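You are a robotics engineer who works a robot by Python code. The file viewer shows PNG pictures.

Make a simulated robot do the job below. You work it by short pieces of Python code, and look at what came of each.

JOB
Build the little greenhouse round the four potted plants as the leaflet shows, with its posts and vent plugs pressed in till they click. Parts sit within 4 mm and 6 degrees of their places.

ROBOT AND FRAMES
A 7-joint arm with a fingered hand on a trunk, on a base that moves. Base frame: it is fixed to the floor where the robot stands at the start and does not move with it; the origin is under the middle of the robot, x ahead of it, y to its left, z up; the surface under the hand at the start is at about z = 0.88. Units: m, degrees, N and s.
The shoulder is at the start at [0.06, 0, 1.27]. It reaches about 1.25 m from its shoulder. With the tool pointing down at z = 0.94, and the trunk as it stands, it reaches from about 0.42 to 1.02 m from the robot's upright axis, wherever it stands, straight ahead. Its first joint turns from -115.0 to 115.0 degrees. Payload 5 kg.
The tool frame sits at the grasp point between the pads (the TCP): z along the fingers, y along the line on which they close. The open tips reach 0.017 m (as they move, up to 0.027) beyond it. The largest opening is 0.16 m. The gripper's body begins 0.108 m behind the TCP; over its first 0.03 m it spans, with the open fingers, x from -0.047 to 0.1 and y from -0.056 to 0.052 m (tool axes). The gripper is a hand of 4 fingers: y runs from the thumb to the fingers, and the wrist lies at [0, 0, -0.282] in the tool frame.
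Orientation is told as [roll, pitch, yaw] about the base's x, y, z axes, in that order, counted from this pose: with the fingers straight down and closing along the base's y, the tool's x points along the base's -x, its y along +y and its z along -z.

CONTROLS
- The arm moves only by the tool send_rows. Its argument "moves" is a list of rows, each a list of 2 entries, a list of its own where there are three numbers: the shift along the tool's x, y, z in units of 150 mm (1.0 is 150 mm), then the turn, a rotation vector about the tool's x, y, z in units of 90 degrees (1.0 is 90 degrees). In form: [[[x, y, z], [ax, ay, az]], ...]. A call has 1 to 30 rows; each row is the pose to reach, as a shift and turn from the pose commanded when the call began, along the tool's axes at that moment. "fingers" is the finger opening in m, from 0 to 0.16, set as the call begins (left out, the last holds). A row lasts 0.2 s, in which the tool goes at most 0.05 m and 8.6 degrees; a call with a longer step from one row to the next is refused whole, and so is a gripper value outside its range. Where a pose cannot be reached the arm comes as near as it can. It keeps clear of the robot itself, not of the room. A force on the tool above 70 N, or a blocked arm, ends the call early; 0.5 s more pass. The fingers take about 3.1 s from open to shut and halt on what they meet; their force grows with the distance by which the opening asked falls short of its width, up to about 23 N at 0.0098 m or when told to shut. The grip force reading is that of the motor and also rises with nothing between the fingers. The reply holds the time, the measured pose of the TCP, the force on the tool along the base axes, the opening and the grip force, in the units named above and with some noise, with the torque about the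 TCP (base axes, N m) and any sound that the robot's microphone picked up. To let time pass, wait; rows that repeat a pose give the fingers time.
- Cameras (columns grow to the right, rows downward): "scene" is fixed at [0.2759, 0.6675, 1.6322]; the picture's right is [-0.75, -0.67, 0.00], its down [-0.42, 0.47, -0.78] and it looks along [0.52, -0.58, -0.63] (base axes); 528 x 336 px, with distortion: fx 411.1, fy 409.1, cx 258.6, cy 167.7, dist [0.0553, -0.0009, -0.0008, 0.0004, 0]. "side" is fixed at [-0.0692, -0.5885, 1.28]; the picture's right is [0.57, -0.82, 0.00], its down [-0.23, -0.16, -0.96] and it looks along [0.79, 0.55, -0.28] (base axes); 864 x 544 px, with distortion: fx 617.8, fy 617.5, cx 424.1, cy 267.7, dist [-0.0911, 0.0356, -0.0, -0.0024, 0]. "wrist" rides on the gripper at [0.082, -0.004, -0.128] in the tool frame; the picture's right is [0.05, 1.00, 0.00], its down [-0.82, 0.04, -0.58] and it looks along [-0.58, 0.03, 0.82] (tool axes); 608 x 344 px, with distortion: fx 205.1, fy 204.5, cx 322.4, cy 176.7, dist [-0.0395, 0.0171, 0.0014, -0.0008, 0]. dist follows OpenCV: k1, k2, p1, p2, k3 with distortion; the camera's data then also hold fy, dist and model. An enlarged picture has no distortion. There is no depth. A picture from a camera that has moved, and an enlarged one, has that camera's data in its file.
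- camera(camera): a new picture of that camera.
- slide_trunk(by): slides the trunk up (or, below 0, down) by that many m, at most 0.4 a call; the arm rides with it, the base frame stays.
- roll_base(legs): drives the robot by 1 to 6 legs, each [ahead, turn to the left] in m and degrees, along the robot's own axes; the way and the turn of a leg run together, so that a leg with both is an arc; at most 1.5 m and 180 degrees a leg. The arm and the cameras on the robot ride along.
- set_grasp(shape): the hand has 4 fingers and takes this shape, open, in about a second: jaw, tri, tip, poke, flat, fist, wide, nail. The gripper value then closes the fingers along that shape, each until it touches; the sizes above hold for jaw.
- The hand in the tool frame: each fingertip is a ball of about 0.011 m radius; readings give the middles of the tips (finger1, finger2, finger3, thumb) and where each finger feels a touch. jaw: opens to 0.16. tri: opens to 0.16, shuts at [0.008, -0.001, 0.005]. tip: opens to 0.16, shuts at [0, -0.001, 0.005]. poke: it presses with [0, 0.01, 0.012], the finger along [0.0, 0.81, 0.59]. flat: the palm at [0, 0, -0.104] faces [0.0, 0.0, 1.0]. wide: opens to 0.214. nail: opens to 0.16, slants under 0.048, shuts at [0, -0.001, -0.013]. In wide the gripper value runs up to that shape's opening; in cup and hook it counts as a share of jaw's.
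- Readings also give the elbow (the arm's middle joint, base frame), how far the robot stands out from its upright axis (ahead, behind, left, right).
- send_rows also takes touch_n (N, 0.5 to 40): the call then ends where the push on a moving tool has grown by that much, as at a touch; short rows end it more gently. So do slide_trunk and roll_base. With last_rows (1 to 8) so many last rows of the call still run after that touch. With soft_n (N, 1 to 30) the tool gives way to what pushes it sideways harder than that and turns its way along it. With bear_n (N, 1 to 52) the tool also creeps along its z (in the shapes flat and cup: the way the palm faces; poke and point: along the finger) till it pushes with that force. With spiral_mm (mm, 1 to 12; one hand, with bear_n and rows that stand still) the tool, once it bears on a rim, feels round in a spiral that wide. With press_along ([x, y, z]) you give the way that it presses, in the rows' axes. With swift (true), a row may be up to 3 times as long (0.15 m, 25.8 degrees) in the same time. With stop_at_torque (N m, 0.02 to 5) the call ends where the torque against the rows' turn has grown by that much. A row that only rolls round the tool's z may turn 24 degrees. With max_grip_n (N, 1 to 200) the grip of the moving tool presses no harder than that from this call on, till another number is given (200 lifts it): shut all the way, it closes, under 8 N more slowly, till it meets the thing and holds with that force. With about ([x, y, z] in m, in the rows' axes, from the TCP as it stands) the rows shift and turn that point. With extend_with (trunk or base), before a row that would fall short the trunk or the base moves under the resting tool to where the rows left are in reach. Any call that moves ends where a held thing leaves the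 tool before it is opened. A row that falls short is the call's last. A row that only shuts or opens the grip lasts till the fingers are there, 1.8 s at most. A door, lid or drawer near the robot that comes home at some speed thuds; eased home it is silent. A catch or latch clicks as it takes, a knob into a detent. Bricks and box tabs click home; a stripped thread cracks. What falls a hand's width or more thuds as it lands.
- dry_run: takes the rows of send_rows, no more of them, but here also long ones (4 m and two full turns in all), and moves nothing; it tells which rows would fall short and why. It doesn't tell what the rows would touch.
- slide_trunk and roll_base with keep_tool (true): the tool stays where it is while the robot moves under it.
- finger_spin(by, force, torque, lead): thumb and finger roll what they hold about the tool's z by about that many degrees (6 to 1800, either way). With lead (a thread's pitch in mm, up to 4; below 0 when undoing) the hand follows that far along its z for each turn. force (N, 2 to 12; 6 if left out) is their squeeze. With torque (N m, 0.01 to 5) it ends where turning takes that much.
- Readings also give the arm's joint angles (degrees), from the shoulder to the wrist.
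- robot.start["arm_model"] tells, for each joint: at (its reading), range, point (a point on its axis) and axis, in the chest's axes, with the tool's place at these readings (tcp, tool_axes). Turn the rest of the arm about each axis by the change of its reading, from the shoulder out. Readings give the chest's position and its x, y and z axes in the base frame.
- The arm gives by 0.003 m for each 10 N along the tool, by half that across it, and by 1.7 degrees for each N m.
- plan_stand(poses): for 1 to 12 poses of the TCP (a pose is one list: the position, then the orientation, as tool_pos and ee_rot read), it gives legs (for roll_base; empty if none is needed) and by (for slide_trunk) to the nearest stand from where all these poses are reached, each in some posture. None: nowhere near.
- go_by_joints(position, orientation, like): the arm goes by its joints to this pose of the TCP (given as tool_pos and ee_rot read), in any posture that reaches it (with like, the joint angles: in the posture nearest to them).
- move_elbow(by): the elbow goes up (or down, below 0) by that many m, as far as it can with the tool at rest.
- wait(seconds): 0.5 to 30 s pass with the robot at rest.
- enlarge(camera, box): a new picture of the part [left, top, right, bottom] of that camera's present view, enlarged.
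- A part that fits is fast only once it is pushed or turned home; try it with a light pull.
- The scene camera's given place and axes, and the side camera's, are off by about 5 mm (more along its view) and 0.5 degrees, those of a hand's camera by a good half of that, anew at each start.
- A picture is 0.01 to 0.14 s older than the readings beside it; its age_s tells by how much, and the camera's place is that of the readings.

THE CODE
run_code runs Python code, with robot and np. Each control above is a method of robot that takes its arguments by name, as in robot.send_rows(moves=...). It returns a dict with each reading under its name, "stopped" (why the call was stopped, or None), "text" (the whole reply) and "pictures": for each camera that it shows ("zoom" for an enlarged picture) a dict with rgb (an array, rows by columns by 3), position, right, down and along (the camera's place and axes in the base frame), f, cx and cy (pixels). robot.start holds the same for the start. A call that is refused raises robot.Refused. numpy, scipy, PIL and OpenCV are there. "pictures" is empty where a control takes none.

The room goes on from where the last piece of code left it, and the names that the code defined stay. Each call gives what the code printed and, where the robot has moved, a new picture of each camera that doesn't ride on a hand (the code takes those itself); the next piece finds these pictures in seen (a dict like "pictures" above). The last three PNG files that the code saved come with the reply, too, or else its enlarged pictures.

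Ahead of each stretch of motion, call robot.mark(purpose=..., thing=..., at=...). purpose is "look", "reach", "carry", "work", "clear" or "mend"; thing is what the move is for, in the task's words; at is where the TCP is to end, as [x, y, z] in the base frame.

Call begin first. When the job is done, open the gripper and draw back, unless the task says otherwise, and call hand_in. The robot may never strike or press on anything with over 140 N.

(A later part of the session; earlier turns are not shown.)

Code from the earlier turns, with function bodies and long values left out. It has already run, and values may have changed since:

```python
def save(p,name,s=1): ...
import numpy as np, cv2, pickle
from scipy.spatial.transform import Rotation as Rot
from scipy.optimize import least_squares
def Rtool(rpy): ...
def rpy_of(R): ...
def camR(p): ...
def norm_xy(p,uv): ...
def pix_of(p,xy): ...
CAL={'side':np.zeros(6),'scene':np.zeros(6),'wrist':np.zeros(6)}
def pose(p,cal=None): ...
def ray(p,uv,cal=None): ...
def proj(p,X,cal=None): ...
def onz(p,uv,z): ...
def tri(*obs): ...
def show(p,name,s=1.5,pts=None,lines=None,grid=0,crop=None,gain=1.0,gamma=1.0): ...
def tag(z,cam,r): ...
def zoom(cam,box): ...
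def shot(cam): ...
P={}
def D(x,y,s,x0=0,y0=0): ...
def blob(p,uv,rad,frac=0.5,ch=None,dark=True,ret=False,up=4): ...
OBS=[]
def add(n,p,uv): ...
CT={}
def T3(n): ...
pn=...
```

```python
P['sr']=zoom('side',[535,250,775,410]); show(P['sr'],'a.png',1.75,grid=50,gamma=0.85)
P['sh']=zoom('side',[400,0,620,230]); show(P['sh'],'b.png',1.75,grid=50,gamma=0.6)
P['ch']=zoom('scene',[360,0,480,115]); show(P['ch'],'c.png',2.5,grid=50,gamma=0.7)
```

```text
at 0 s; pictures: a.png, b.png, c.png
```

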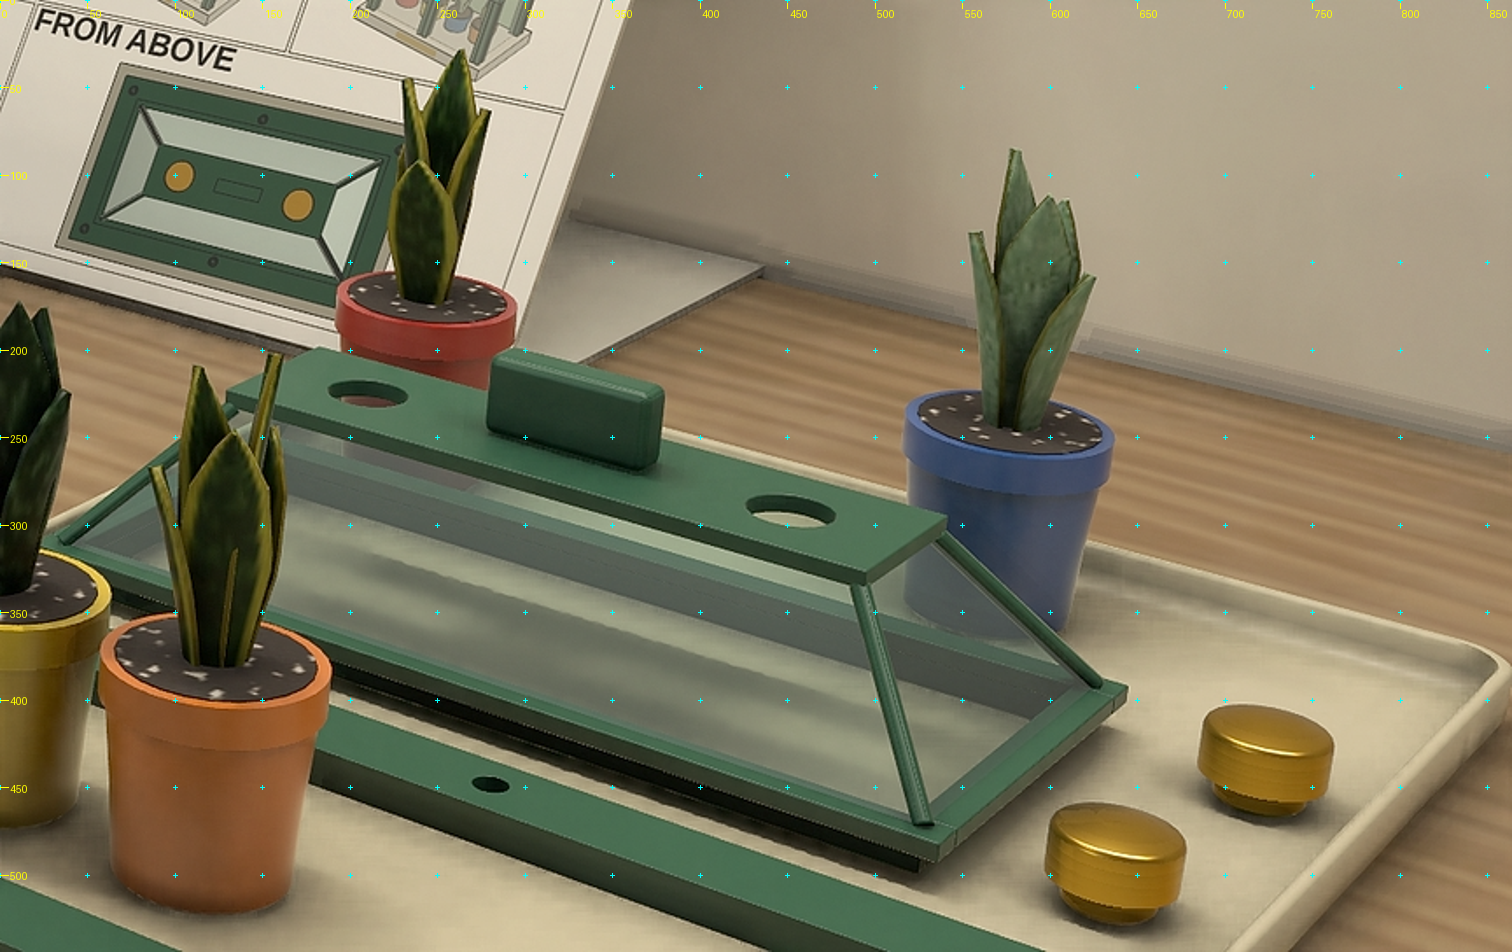

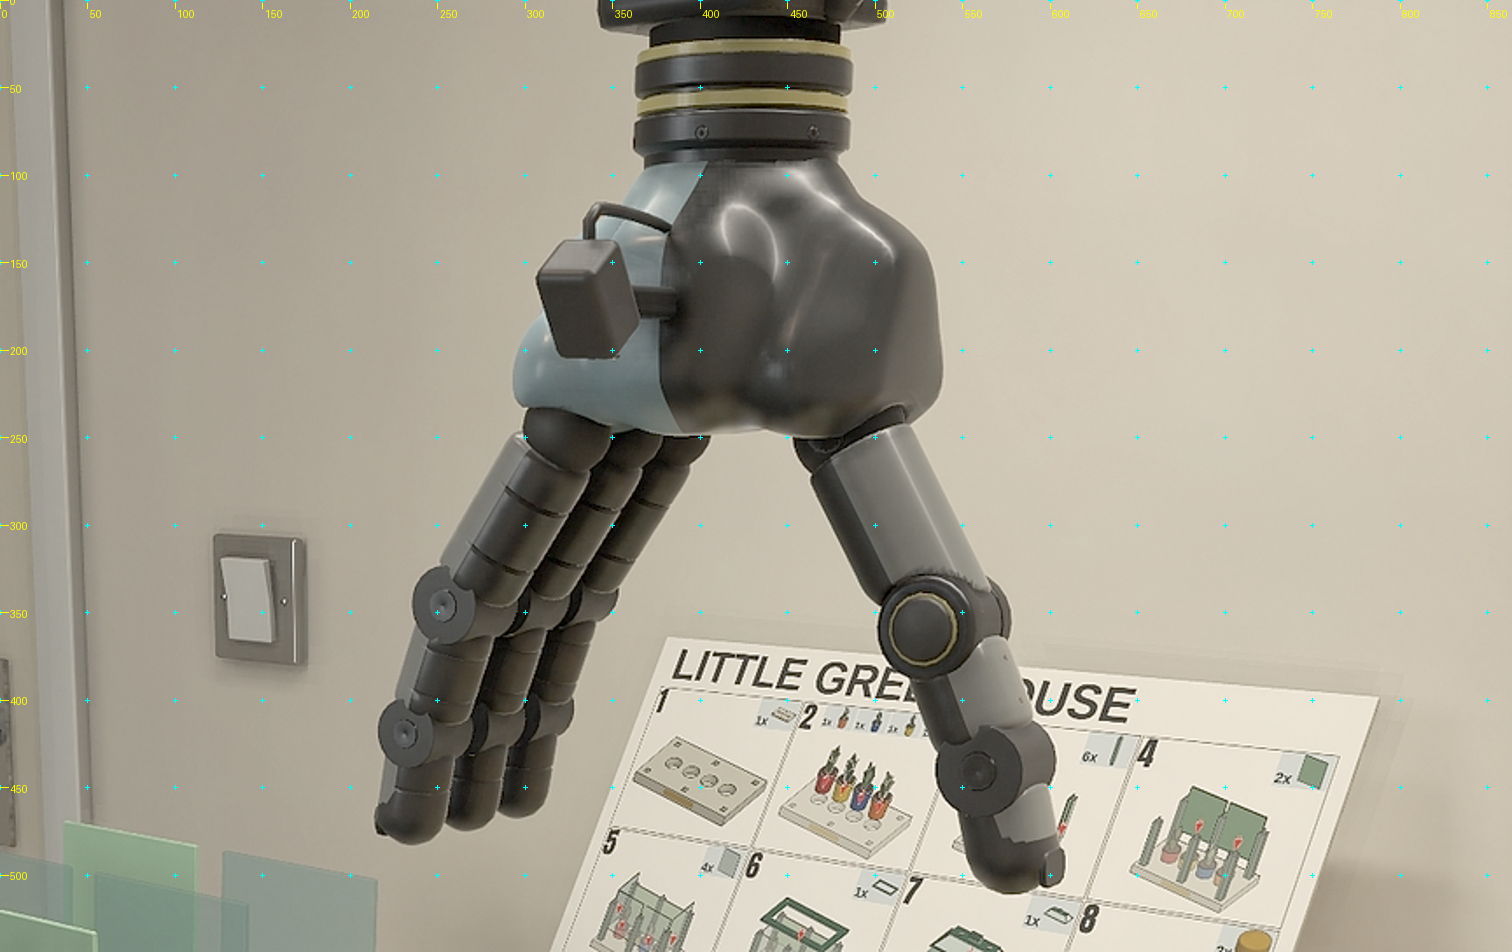

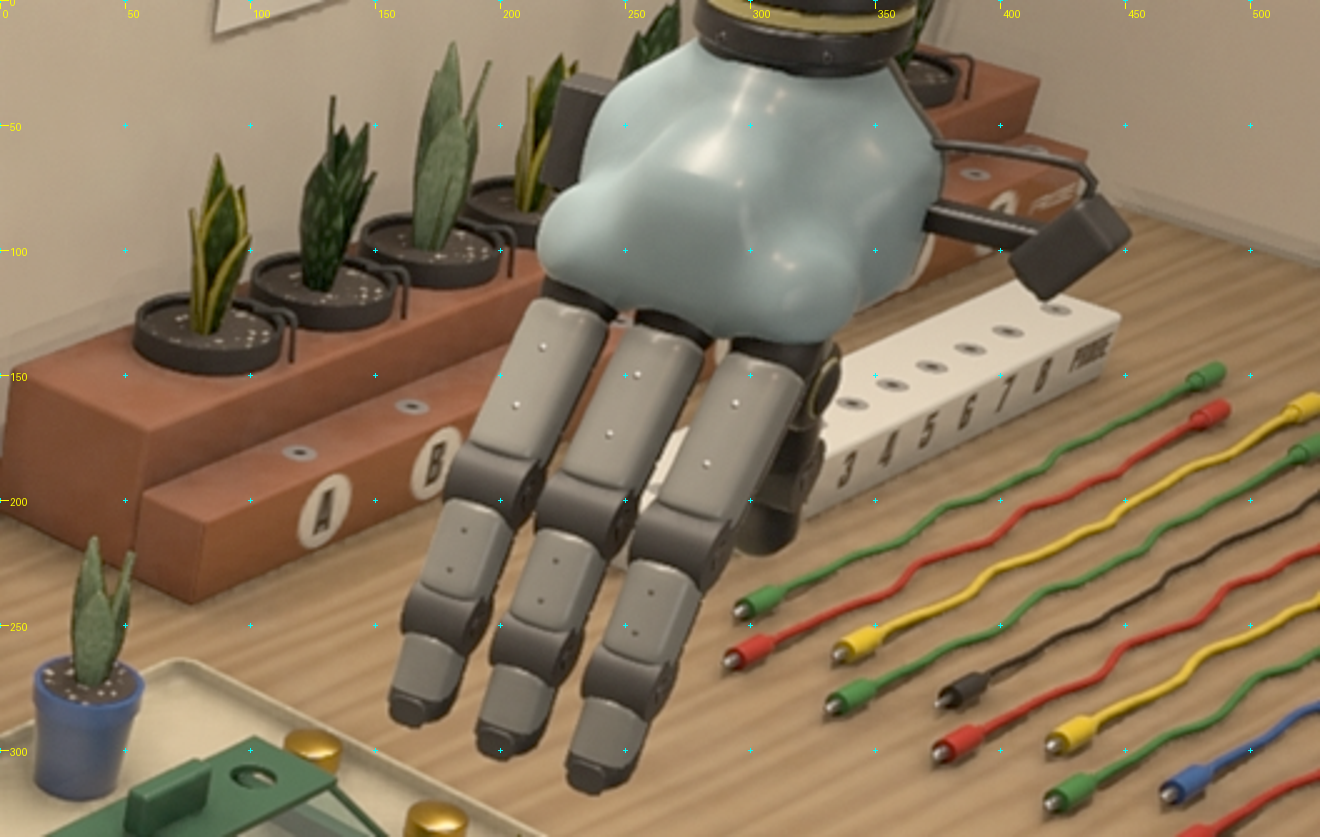

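```python
def addb(n,key,xy,s,rad,**k):
    c=blob(P[key],D(*xy,s),rad,**k); 
    if np.abs(c-D(*xy,s)).max()>1.2: print('off',n,key,c-D(*xy,s)); c=D(*xy,s)
    add(n,P[key],c)
for n,xy in {'fFL':(129,332),'fFM':(559,513),'fFR':(1103,740),'fBR':(1343,509),'fBM':(832,330)}.items(): addb(n,'st',xy,1.75,(17,9),ch=[0,1,0])
for n,xy in {'fFL':(830,792),'fFM':(1049,653),'fFR':(1247,528),'fBR':(973,388),'fBL':(555,620)}.items(): addb(n,'ct',xy,2.75,(6,4),ch=[0,1,0])
for n,xy in {'fFL':(1032,236),'fFM':(759,171),'fFR':(459,100),'fBR':(497,375),'fBL':(973,469),'fBM':(744,424)}.items(): add(n,P['wt'],D(*xy,2.5))
for n,a,b,c in [('rL',(368,393),(452,371),(874,636)),('rR',(791,511),(646,277),(672,603)),
                ('rFL',(227,392),(443,418),(924,614)),('rFR',(865,572),(736,280),(623,562)),('rBR',(948,519),(649,234),None),('rBL',(317,347),(360,375),None),
                ('eFR',(939,847),(836,377),(581,455)),('eFL',None,(433,596),(1002,531)),('eBR',(1128,687),None,None),('eBL',None,(225,462),None)]:
    if a: add(n,P['sr'],D(*a,1.75))
    if b: add(n,P['ct'],D(*b,2.75))
    if c and n in('rL','rR'): add(n,P['wt'],D(*c,2.5))
add('yel',P['st'],D(391.5,152.5,1.75)); add('ora',P['st'],D(585,218,1.75)); add('red',P['sr'],D(426.5,299,1.75)); add('blu',P['sr'],D(1009.5,424.5,1.75))
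for n,xy in {'red':(230.5,313.5),'blu':(472.5,176.5),'yel':(784.5,576.5),'ora':(888,518)}.items(): add(n,P['ct'],D(*xy,2.75))
add('ora',P['wt'],D(806,343,2.5)); add('yel',P['wt'],D(930,370,2.5))
lib3=r'''
SIG={'side':0.12,'scene':0.10,'wrist':0.20}   # px of the native picture
FN={'side':617.8,'scene':411.1,'wrist':205.1}
def bundle(extra=None,verbose=True,priors={}):
    names=sorted({n for n,p,uv in OBS if len({id(q) for m,q,_ in OBS if m==n})>1})
    ob=[(names.index(n),p,norm_xy(p,uv)[0],n) for n,p,uv in OBS if n in names]
    X0=np.array([T3(n)[0] for n in names])
    wp=[]; 
    for i,p,xy,n in ob:
        if p['cam']=='wrist' and tuple(p['position']) not in wp: wp.append(tuple(p['position']))
    def unpack(x):
        cal={'side':x[0:6],'scene':x[6:12],'wrist':x[12:18]}; return cal,x[18:18+3*len(names)].reshape(-1,3),x[18+3*len(names):].reshape(-1,6)
    def res(x,raw=False):
        cal,X,W=unpack(x); r=[]; cache={}
        for i,p,xy,n in ob:
            if id(p) not in cache:
                o,R=pose(p,cal)
                if p['cam']=='wrist':
                    w=W[wp.index(tuple(p['position']))]; o=o+w[:3]; R=R@Rot.from_rotvec(w[3:]).as_matrix()
                cache[id(p)]=(o,R)
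            o,R=cache[id(p)]; c=(X[i]-o)@R
            r.append((c[:2]/c[2]-xy)*FN[p['cam']]/SIG[p['cam']]/WT.get(n,1))
        if raw: return r
        r=[np.concatenate(r)]
        for k,sc in (('side',1),('scene',1),('wrist',.55)):
            r.append(cal[k]/(sc*np.array([.003,.003,.006,.006,.006,.006])))
        r.append((W/np.array([.0004]*3+[.0012]*3)).ravel())
        Xd=dict(zip(names,X))
        if extra: r.append(np.array(extra(Xd)))
        return np.concatenate(r)
    x0=np.r_[CAL['side'],CAL['scene'],CAL['wrist'],X0.ravel(),np.zeros(6*len(wp))]
    s=least_squares(res,x0,x_scale=1e-3,loss='soft_l1',f_scale=2)
    cal,X,W=unpack(s.x); C=np.linalg.pinv(s.jac.T@s.jac); sd=np.sqrt(np.diag(C))
    for k in cal: CAL[k]=cal[k].copy()
    if verbose:
        for j,k in enumerate(cal): print(k,cal[k][:3]*1000,np.degrees(cal[k][3:]),'sd',(sd[6*j:6*j+3]*1000).round(1))
        rr=res(s.x,True); print('rms',np.sqrt(np.mean(np.square(rr))),[(o[3],o[1]['cam'],r.round(1)) for o,r in zip(ob,rr) if np.abs(r).max()>2.5])
    global SD; SD=dict(zip(names,sd[18:18+3*len(names)].reshape(-1,3)*1000))
    return dict(zip(names,X))
'''
open('lib3.py','w').write(lib3); exec(lib3)
WT={n:2.5 for n in ['red','blu','yel','ora','rFL','rFR','rBR','rBL','eFR','rL','rR']}
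WT.update({n+s:2 for n in pn for s in 'lr'})
def extra(X):
    r=[]
    for grp,sg in ((['FL','FM','FR','BM','BR','H1','H2','H3','H4'],1e-4),(['fFL','fFM','fFR','fBR','fBL','fBM'],1e-4),([f'P{i}' for i in range(1,7)],1e-4),([n+s for n in pn for s in 'lr'],2e-4),(['red','blu','yel','ora'],2e-4)):
        z=np.array([X[n][2] for n in grp if n in X]); r+=list((z-z.mean())/sg)
    dd=lambda a,b:np.linalg.norm(X[a]-X[b])
    L=dd('FL','FR')/2
    for a,b in (('FL','FM'),('BM','BR'),('FM','BM'),('FR','BR'),('fFL','fFM'),('fFM','fFR'),('fFR','fBR'),('fFL','fBL')): r.append((dd(a,b)-L)/1e-4)
    r.append((dd('FM','BR')-dd('FR','BM'))/1e-4)
    return r
X=bundle(extra)
for n in X: print(n,X[n],SD[n].round(1))
print(np.linalg.norm(X['FL']-X['FR']),np.linalg.norm(X['H1']-X['H4']),np.linalg.norm(X['P1']-X['P6']))
```

```text
side [ 1.8641  0.3553 -1.5786] [-0.0416 -0.1903  0.0296] sd [2.1 1.9 3.6]
scene [-0.4753  0.6733  2.993 ] [-0.3389 -0.008   0.0507] sd [2.5 2.  4.5]
wrist [ 0.4831 -0.0348 -1.9687] [-0.0573 -0.193  -0.0048] sd [1.5 1.4 2.3]
rms 0.4256730051004414 [('rFL', 'scene', array([0.2, 2.8]))]
BM [ 0.7644 -0.0166  0.9047] [2.3 1.9 2.4]
BR [ 0.7358 -0.1432  0.9047] [2.2 1.8 2.4]
C1l [0.8466 0.4444 1.0337] [2.7 3.3 2.2]
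C1r [0.8248 0.3262 1.0336] [2.6 2.9 2.2]
C2l [0.9099 0.287  1.0337] [2.8 2.9 2.2]
C2r [0.8886 0.1683 1.0337] [2.7 2.5 2.2]
C3l [0.9356 0.4283 1.0337] [3.  3.4 2.2]
C3r [0.9145 0.3098 1.0337] [2.8 3.  2.2]
C4l [0.9989 0.2708 1.0337] [3.1 3.  2.2]
C4r [0.9782 0.1528 1.0337] [2.9 2.6 2.2]
FL [0.6665 0.1387 0.9047] [2.1 2.2 2.4]
FM [0.6378 0.0121 0.9047] [2.1 1.8 2.4]
FR [ 0.6092 -0.1146  0.9047] [2.  1.7 2.4]
G1l [0.8152 0.304  1.0338] [2.5 2.8 2.2]
G1r [0.7937 0.1853 1.0338] [2.4 2.5 2.2]
G2l [1.024  0.4122 1.0337] [3.2 3.4 2.2]
G2r [1.003  0.2939 1.0338] [3.1 3.  2.2]
H1 [0.7209 0.0854 0.9047] [2.2 2.1 2.4]
H2 [0.7076 0.0269 0.9047] [2.2 2.  2.4]
H3 [ 0.6944 -0.0315  0.9047] [2.1 1.8 2.4]
H4 [ 0.6811 -0.09    0.9047] [2.1 1.8 2.4]
P1 [0.6774 0.2142 1.0654] [2.2 2.4 2.1]
P2 [0.6859 0.2636 1.0654] [2.2 2.5 2.1]
P3 [0.6947 0.3128 1.0655] [2.3 2.7 2.1]
P4 [0.7035 0.3621 1.0655] [2.3 2.9 2.1]
P5 [0.7124 0.4113 1.0655] [2.4 3.1 2.1]
P6 [0.7213 0.4602 1.0655] [2.4 3.3 2.1]
blu [ 0.8972 -0.4404  0.9386] [2.9 2.3 2.4]
eFR [ 0.7259 -0.4642  0.8966] [2.5 2.2 2.5]
fBL [ 0.7244 -0.2421  0.8948] [2.2 1.8 2.4]
fBM [ 0.7022 -0.3698  0.8948] [2.3 1.9 2.4]
fBR [ 0.6801 -0.4976  0.8948] [2.3 2.2 2.4]
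fFL [ 0.5965 -0.2196  0.8948] [2.  1.6 2.4]
fFM [ 0.5743 -0.3475  0.8948] [2.1 1.8 2.4]
fFR [ 0.5522 -0.4754  0.8948] [2.2 2.1 2.4]
ora [ 0.6389 -0.3245  0.9386] [2.2 1.8 2.4]
rBL [ 0.8404 -0.2716  0.9423] [2.7 2.  2.4]
rBR [ 0.8113 -0.4429  0.9419] [2.7 2.2 2.4]
rFL [ 0.7959 -0.2637  0.9419] [2.5 1.9 2.4]
rFR [ 0.7652 -0.4341  0.9421] [2.6 2.1 2.4]
rL [ 0.813  -0.2962  0.9427] [2.6 2.  2.4]
rR [ 0.7933 -0.4103  0.9424] [2.6 2.1 2.4]
red [ 0.9089 -0.2792  0.9385] [2.9 2.1 2.4]
yel [ 0.6493 -0.2668  0.9385] [2.2 1.8 2.4]
0.25962692253241304 0.17977631873213856 0.2498375034307889
at 0 s; pictures: none, as the robot has not moved
```

```python
def onvert(p,uv,xy):
    o,d=ray(p,uv); d=d[0]; t=((np.array(xy[:2])-o[:2])@d[:2])/(d[:2]@d[:2]); return o+t*d
def wid(p,uv1,uv2,Xc):
    o,d=ray(p,[uv1,uv2]); return np.linalg.norm(np.cross(d[0],d[1]))*np.linalg.norm(Xc-o)*1000
ang=lambda v:np.degrees(np.arctan2(v[1],v[0]))
eL=(X['FL']-X['FR'])/np.linalg.norm(X['FL']-X['FR']); YB=ang(eL)-90; eB=np.array([eL[1],-eL[0],0]); print('base yaw',YB,'post row',ang(X['P6']-X['P1'])-90,'frame',ang(X['fFL']-X['fFR'])-90,'roof',ang(X['rL']-X['rR'])-90, 'pane',[round(ang(X[n+'l']-X[n+'r'])-90,1) for n in pn])
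zt=X['FL'][2]
for key in ('sb','cb'):
  for n in ['FR','FM','H4','H1']:
    Q=onz(P[key],CT[key,n],zt)-X[n]; print(key,n,np.ptp(Q@eB)*1000,np.ptp(Q@eL)*1000)
C=(X['FM']+X['BM'])/2
for xy in [(65,284),(523,158),(1234,420),(755,609)]:
    q=onz(P['sb'],D(*xy,1.5),zt); print('corner',(q-C)@eB,(q-C)@eL)
print('plate bottom',onvert(P['sb'],D(755,704,1.5),q))
# hole floor
print('hole floor far edge', onvert(P['cb'],D(405,476,2.5),X['H1']+0.022*(X['H1']-P['cb']['position'])*[1,1,0]/np.linalg.norm((X['H1']-P['cb']['position'])[:2])))
# post
p=P['sp']; print('pin dia',wid(p,D(1150,390,2.5,80),D(1211,390,2.5,80),X['P1']),'pin foot',onvert(p,D(1183,437,2.5,80),X['P1']))
zp=onvert(p,D(1183,437,2.5,80),X['P1'])[2]
print('post silhouette',wid(p,D(1070,460,2.5,80),D(1302,460,2.5,80),X['P1']))
for xy in [(1172,104),(1133,104),(1216,111),(1170,136)][1:]:
    q=onz(P['cp'],D(*xy,2.5),zp); print('rail top',(q-X['P1'])*1000)
e1=(X['P6']-X['P1'])/.25; e0=np.array([e1[1],-e1[0],0])
for nm,xy,off in [('post bottom corner',(1236,510),(-.011,-.011)),('holder top',(1238,527),(-.0135,-.0135))]:
    print(nm,onvert(P['sp2'],D(*xy,2.5,80,190),X['P1']+e0*off[0]+e1*off[1]))
print('holder foot',onvert(P['sp2'],D(1023,563,2.5,80,190),X['P2']-e0*.0135-e1*.0135))
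zb=onvert(P['sp2'],D(1236,510,2.5,80,190),X['P1']-e0*.011-e1*.011)[2]
for xy in [(1145,473),(1178,485),(1197,492),(1236,510),(1288,497),(1317,488),(1370,474)]:
    q=onz(P['sp2'],D(*xy,2.5,80,190),zb)-X['P1']; print(xy,round(q@e0*1000,1),round(q@e1*1000,1))
# pot
p=P['st']; print('rim',wid(p,D(480,218,1.75),D(690,218,1.75),X['ora']),'under rim',wid(p,D(486,280,1.75),D(677,280,1.75),X['ora']-[0,0,.012]),'foot',wid(p,D(489,400,1.75),D(656,410,1.75),X['ora']-[0,0,.05]), onvert(p,D(572,407,1.75),X['ora']))
dn=(P['st']['position']-X['ora'])*[1,1,0]; dn/=np.linalg.norm(dn)
print('rim lower',onvert(p,D(585,297,1.75),X['ora']+dn*.024),'foot',onvert(p,D(575,447,1.75),X['ora']+dn*.0195))
for n,xy in (('red',(460,49)),('blu',(1015,149)),('ora',(274,353)),('yel',(19,301))): print(n,'leaf top',onvert(P['sr'],D(*xy,1.75),X[n]))
# frame
Cf=(X['fFM']+X['fBM'])/2; f1=(X['fFL']-X['fFR'])/.26; f0=np.array([f1[1],-f1[0],0])
for xy in [(65,334),(1135,787),(1415,509),(197,332),(1075,693),(1272,509),(1081,740),(1126,740)]:
    q=onz(P['st'],D(*xy,1.75),Cf[2])-Cf; print('frame',xy,round(q@f0*1000,1),round(q@f1*1000,1))
print('frame bottom',onvert(P['st'],D(1130,829,1.75),onz(P['st'],D(1135,787,1.75),Cf[2])))
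```

```text
base yaw -12.755614733226537 post row -10.121811695457197 frame -9.836135987643047 roof -9.804225866879719 pane [np.float64(-10.3), np.float64(-10.4), np.float64(-10.2), np.float64(-10.1), np.float64(-10.0), np.float64(-10.0)]
sb FR 14.929319686036157 14.778198668916422
sb FM 14.867489217220855 14.741346382194099
sb H4 45.09103265846742 44.898511381206305
sb H1 44.92036308676941 44.73092877823233
cb FR 14.493124119691078 14.432704416458403
cb FM 14.56877446542167 14.58938486013169
cb H4 44.81185841250518 44.69263550242299
cb H1 44.9073526944761 45.02497912655327
corner -0.08690086241080579 0.1505495348556913
corner 0.08670445417060967 0.151682533069968
corner 0.08629145966192749 -0.15186754612668915
corner -0.08645918843158494 -0.15200063378441175
plate bottom [ 0.5832 -0.1314  0.88  ]
hole floor far edge [0.7346 0.0682 0.8864]
pin dia 7.1268294078732035 pin foot [0.6773 0.2143 1.0541]
post silhouette 27.12230027503818
rail top [  7.0208   5.7006 -11.3724]
rail top [ -7.7622  -4.5453 -11.3724]
rail top [ -5.4869   7.7802 -11.3724]
post bottom corner [0.665  0.205  0.9047]
holder top [0.6627 0.2024 0.9036]
holder foot [0.6716 0.2516 0.8862]
(1145, 473) -10.8 8.4
(1178, 485) -10.4 1.6
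(1197, 492) -10.2 -2.2
(1236, 510) -10.6 -11.3
(1288, 497) -3.4 -11.8
(1317, 488) 1.0 -11.5
(1370, 474) 8.6 -11.8
rim 51.01700639510317 under rim 46.57900196780001 foot 41.28488487983025 [ 0.639  -0.3246  0.8866]
rim lower [ 0.617  -0.3343  0.9289] foot [ 0.6212 -0.3328  0.8859]
red leaf top [ 0.9099 -0.2825  1.0145]
blu leaf top [ 0.896  -0.4333  1.0138]
ora leaf top [ 0.6416 -0.3319  1.013 ]
yel leaf top [ 0.6497 -0.2676  1.01  ]
frame (65, 334) -77.0 141.2
frame (1135, 787) -76.2 -141.2
frame (1415, 509) 76.5 -141.5
frame (197, 332) -52.0 117.4
frame (1075, 693) -52.4 -118.1
frame (1272, 509) 53.1 -117.8
frame (1081, 740) -68.0 -126.4
frame (1126, 740) -61.6 -133.0
frame bottom [ 0.5389 -0.485   0.885 ]
at 0 s; pictures: none, as the robot has not moved
```

```python
s0,c0=P['side0'],P['scene0']
print('leaflet TR',tri((s0,(663.5,167.5)),(c0,(270,29))),'TL',tri((s0,(490,152)),(c0,(137,64))))
print('leaflet BR',onz(P['ct'],D(78,360,2.75),0.88),'BL',onz(P['cg'],D(912,320,2.75),0.88))
print('water cap',tri((s0,(469,257)),(c0,(240.5,141))), 'box near corner',onz(P['sb'],D(1165,320,1.5),0.88),onz(P['cb'],D(160,243,2.5),0.88))
print('wall',onz(P['sr'],D(1500,445,1.75),0.88),onz(P['cg'],D(0,333,2.75),0.88))
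print('plugs',tri((P['sr'],D(1116,826,1.75)),(P['ct'],D(841,317,2.75))),tri((P['sr'],D(1267,726,1.75)),(P['ct'],D(710,239,2.75))))
r=robot.camera(camera='wrist'); print(r['taken'], r['text'])
lib4=r'''
ST={}
def upd(r):
    if 'tool_pos' in r:
        ST['p']=np.array(r['tool_pos'],float); ST['R']=Rtool(r['ee_rot']); ST['r']=r
    return r
def brief(r):
    keys=['t','tool_pos','ee_rot','ft_force','moment','grip_width','grasp_force']
    print(' | '.join(f"{r.get(k)}" for k in keys),'| stop:',r['stopped'])
    known=('t:','tool_pos','ee_rot','ft_force','moment','grip_width','grasp_force','shape','joint angles','elbow','trunk travel','robot x','stands out','chest')
    for l in r['text'].split('\n'):
        if not l.startswith(known): print('   ',l)
def Ryaw(y): return Rtool([0,0,y])
def rows_of(poses,p0=None,R0_=None):
    p0=ST['p'] if p0 is None else p0; Rr=ST['R'] if R0_ is None else R0_
    return [[(Rr.T@(np.array(p)-p0)/0.15).tolist(),(Rot.from_matrix(Rr.T@R).as_rotvec(degrees=True)/90).tolist()] for p,R in poses]
def plan(wps,R1=None,v=0.044,w=7.8,blend=0.04,turn=(0.0,1.0),a=0.016,v0=0.012,v1=0.008):
    """smooth path from the present pose through wps (corners rounded); the turn is spread over the given share of the way"""
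    pts=[ST['p']]+[np.array(q,float) for q in wps]; Ra=ST['R']; R1=Ra if R1 is None else R1
    bl=[blend]*len(pts) if np.isscalar(blend) else [0]+list(blend)
    dense=[pts[0]]
    for i in range(1,len(pts)-1):
        d0=pts[i]-pts[i-1]; d1=pts[i+1]-pts[i]; l0,l1=np.linalg.norm(d0),np.linalg.norm(d1)
        b0=min(bl[i],l0*(0.5 if i>1 else 0.95)); b1=min(bl[i],l1*(0.5 if i<len(pts)-2 else 0.95))
        A=pts[i]-d0/l0*b0; B=pts[i]+d1/l1*b1
        for t in np.linspace(0,1,16): dense.append((1-t)**2*A+2*t*(1-t)*pts[i]+t*t*B)
    dense.append(pts[-1]); dense=np.array(dense)
    s=np.r_[0,np.cumsum(np.linalg.norm(np.diff(dense,axis=0),axis=1))]; L=max(s[-1],1e-5)
    rv=Rot.from_matrix(Ra.T@R1).as_rotvec(); A=np.degrees(np.linalg.norm(rv))
    S=np.linspace(0,L,600)
    u=np.clip((S/L-turn[0])/(turn[1]-turn[0]),0,1); g=np.minimum(1,np.minimum(u,1-u)/0.2+1e-9); fr=np.cumsum(g*((u>0)&(u<1))); fr/=fr[-1]
    vs=np.minimum.reduce([np.full_like(S,v),np.sqrt(v0**2+2*a*S),np.sqrt(v1**2+2*a*0.6*(L-S))])
    dt=np.maximum(np.diff(S)/vs[1:],np.diff(fr)*A/w); T=np.r_[0,np.cumsum(dt)]; n=max(1,int(np.ceil(T[-1])))
    out=[]
    for t in np.linspace(0,T[-1],n+1)[1:]:
        si=np.interp(t,T,S); f=np.interp(t,T,fr)
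        out.append((np.array([np.interp(si,s,dense[:,k]) for k in range(3)]),Ra@Rot.from_rotvec(rv*f).as_matrix()))
    out[-1]=(pts[-1],R1)
    return out
def send(poses,quiet=False,**k):
    assert len(poses)<=30,len(poses)
    r=upd(robot.send_rows(moves=rows_of(poses),**k))
    LOG.append({k_:v for k_,v in r.items() if k_!='pictures'})
    if not quiet: brief(r)
    return r
def dry(poses):
    print(len(poses),robot.dry_run(moves=rows_of(poses))['text'])
def tips(r=None):
    r=r or ST['r']; return np.array(r['fingertips'])@Rtool(r['ee_rot']).T+r['tool_pos']
def mark(purpose,thing,at): robot.mark(purpose=purpose,thing=thing,at=[round(float(a),4) for a in at])
UP=np.array([0,0,1.])
'''
open('lib4.py','w').write(lib4); exec(lib4); LOG=[]
upd(robot.start)
for nm,q,y in [('red',[.909,-.279,.93],-70),('G2',[1.0135,.353,1.015],-100),('G2up',[1.0135,.353,1.22],-100),('C4',[.9885,.212,1.015],-100),('P6',[.721,.46,1.04],-100),('H1',[.72,.085,.93],-103),('endpane',[.73,.125,1.2],-13),('frame',[.638,-.358,.90],-100)]:
    print(nm); dry([(np.array(q),Ryaw(y))])
```

```text
leaflet TR (array([ 1.1024, -0.312 ,  1.148 ]), [0.52, 0.52]) TL (array([1.2095, 0.1105, 1.1436]), [0.26, 0.26])
leaflet BR [ 0.9887 -0.2839  0.88  ] BL [1.0629 0.1294 0.88  ]
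water cap (array([0.9371, 0.0032, 0.9651]), [1.83, 1.83]) box near corner [ 0.8649 -0.0866  0.88  ] [0.8695 0.0321 0.88  ]
wall [ 1.1294 -0.5412  0.88  ] [1.2825 0.3339 0.88  ]
plugs (array([ 0.7428, -0.4971,  0.9042]), [0.03, 0.03]) (array([ 0.8178, -0.5172,  0.9045]), [0.16, 0.16])
 taken
red
1 every row is in reach
fingertips at the last pose, as now bent (base frame): [[0.983, -0.219, 0.923], [0.994, -0.247, 0.923], [1.004, -0.275, 0.923], [0.823, -0.31, 0.926]]
G2
1 would fall short: row 1 (row 1: the arm is stretched; short by 0.067 m and 9.0 degrees; no clear posture reaches the last pose from here; it does with the base 0.2 m ahead and 0.0 to the left; it does with the tool turned by [17.0, -25.0, 0.0] degrees about the base axes; with extend_with the robot looks for a place from which the rows are in reach)
fingertips at the last pose, as now bent (base frame): [[1.106, 0.368, 1.008], [1.101, 0.339, 1.008], [1.096, 0.309, 1.008], [0.922, 0.37, 1.011]]
G2up
1 would fall short: row 1 (row 1: the arm is stretched; short by 0.098 m and 13.0 degrees; no clear posture reaches the last pose from here; it does with the base 0.2 m ahead and 0.0 to the left; with extend_with the robot looks for a place from which the rows are in reach)
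fingertips at the last pose, as now bent (base frame): [[1.106, 0.368, 1.213], [1.101, 0.338, 1.213], [1.096, 0.309, 1.213], [0.922, 0.37, 1.216]]
C4
1 every row is in reach
fingertips at the last pose, as now bent (base frame): [[1.081, 0.227, 1.008], [1.076, 0.198, 1.008], [1.071, 0.168, 1.008], [0.897, 0.229, 1.011]]
P6
1 every row is in reach
fingertips at the last pose, as now bent (base frame): [[0.814, 0.475, 1.033], [0.808, 0.445, 1.033], [0.803, 0.415, 1.033], [0.629, 0.476, 1.036]]
H1
1 every row is in reach
fingertips at the last pose, as now bent (base frame): [[0.814, 0.095, 0.923], [0.807, 0.065, 0.923], [0.8, 0.036, 0.923], [0.63, 0.106, 0.926]]
endpane
1 every row is in reach
fingertips at the last pose, as now bent (base frame): [[0.72, 0.22, 1.193], [0.749, 0.213, 1.193], [0.779, 0.206, 1.193], [0.709, 0.036, 1.196]]
frame
1 every row is in reach
fingertips at the last pose, as now bent (base frame): [[0.732, -0.343, 0.893], [0.727, -0.373, 0.893], [0.722, -0.403, 0.893], [0.548, -0.342, 0.896]]
at 0 s; pictures: scene, side
```

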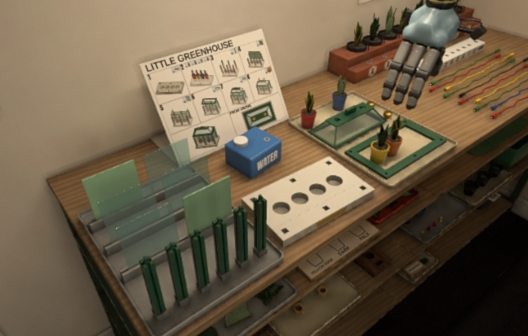

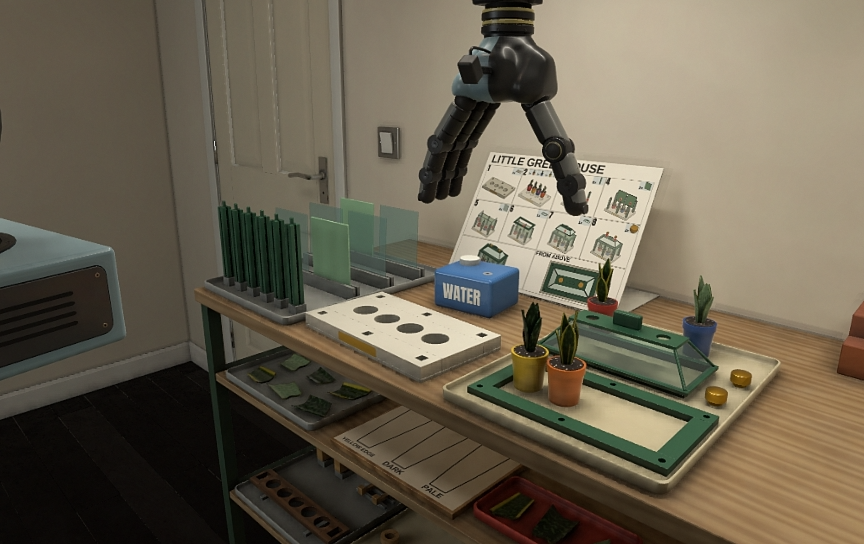

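```python
g=X['red'].copy(); g[2]=0.937
mark('reach','red potted plant',g)
ps=plan([g+[-0.03,0,0.19],g+UP*0.10],Ryaw(-60),blend=0.06,turn=(0,0.9))
print(len(ps)); r=send(ps,fingers=0.075); print(r['joint angles'],tips())
P['w1']=shot('wrist'); show(P['w1'],'a.png',2.3,pts=[X[n] for n in X],gamma=0.8)
P['s1']=zoom('side',[470,150,670,280]); show(P['s1'],'b.png',1.6)
```

```text
13
3.1 | [0.9083, -0.2789, 1.037] | [0.0, 0.0, -59.9] | [-1.2, -0.4, -0.9] | [-0.01, 0.01, -0.03] | 0.0745 | 0.1 | stop: None
    fingertips: [[0.0302, 0.0479, 0.0056], [-0.0003, 0.0474, 0.0061], [-0.0308, 0.0477, 0.0059], [-0.0002, -0.0499, 0.0037]]
    joints allow a turn about the tool's z of: [240.0, -140.0]
[22.2, 61.1, 9.2, 54.5, -8.9, 64.9, -44.1] [[ 0.9346 -0.2288  1.0314]
 [ 0.9495 -0.2554  1.0309]
 [ 0.965  -0.2816  1.0311]
 [ 0.8652 -0.3041  1.0333]]
at 3 s; pictures: scene, side, a.png, b.png
```

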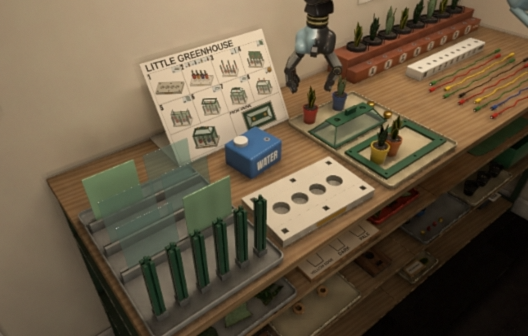

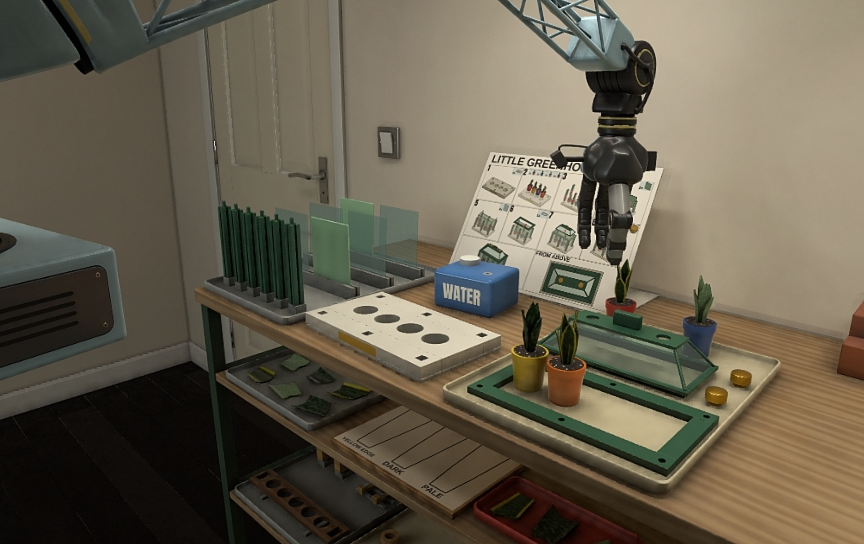

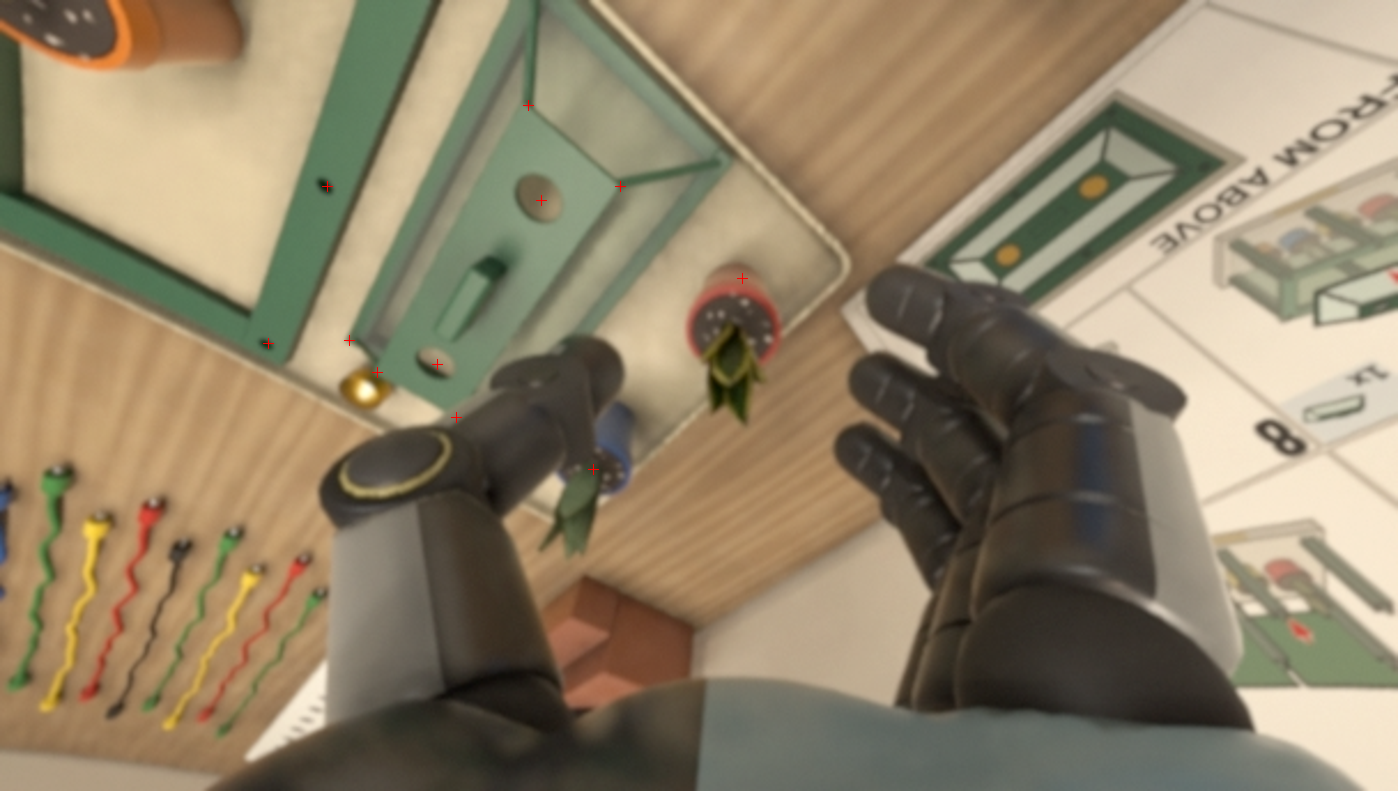

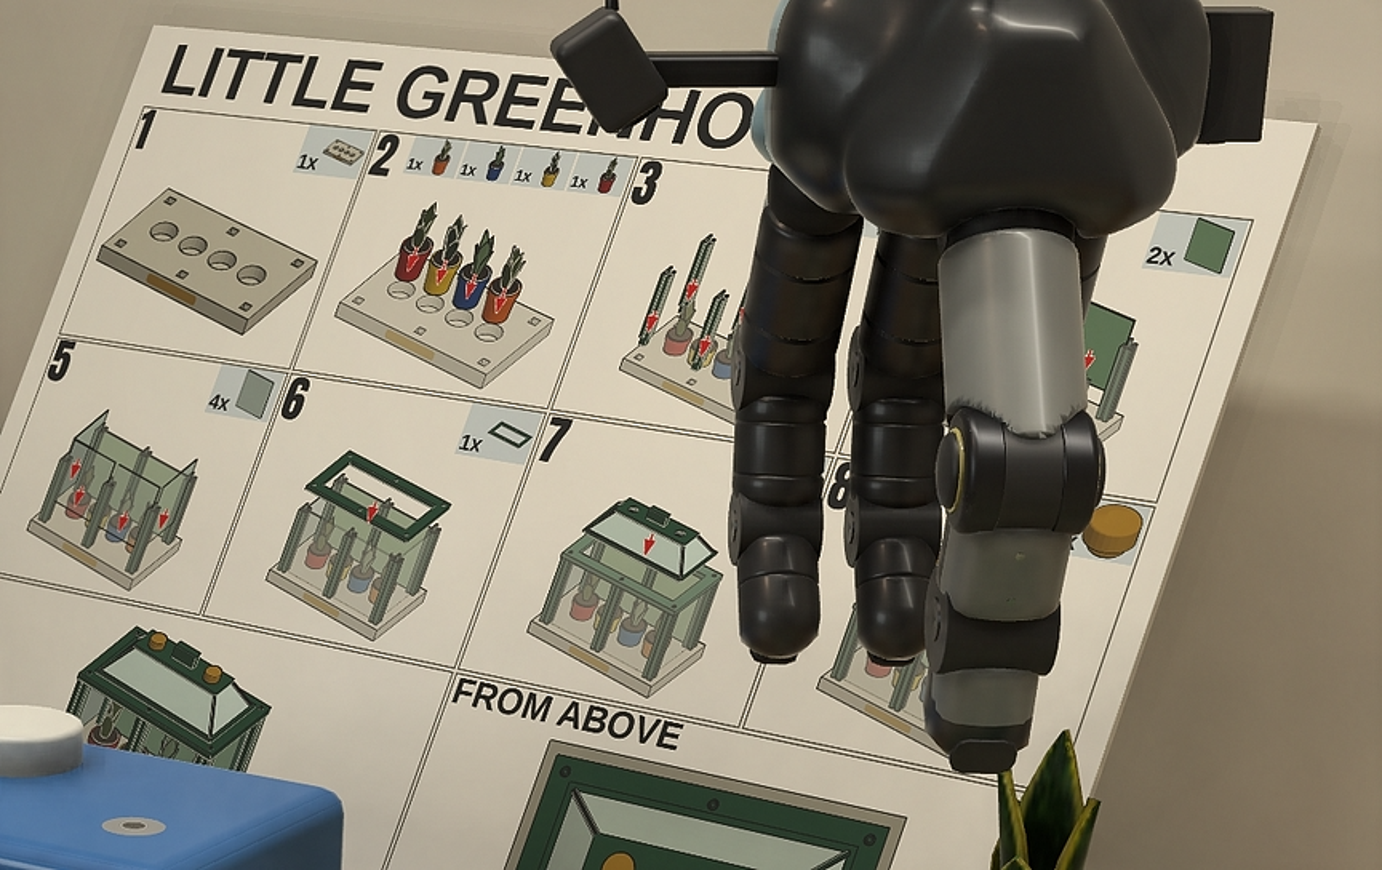

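```python
P['sr1']=zoom('side',[535,200,775,410]); show(P['sr1'],'a.png',1.6,grid=50,gamma=0.85,pts=[X[n] for n in X])
P['ct1']=zoom('scene',[265,40,462,190]); show(P['ct1'],'b.png',2.75,grid=50,gamma=0.8,pts=[X[n] for n in X])
P['w1z']=zoom('wrist',[120,30,380,230]); show(P['w1z'],'c.png',2.4,grid=50,gamma=0.85)
```

```text
at 3 s; pictures: a.png, b.png, c.png
```

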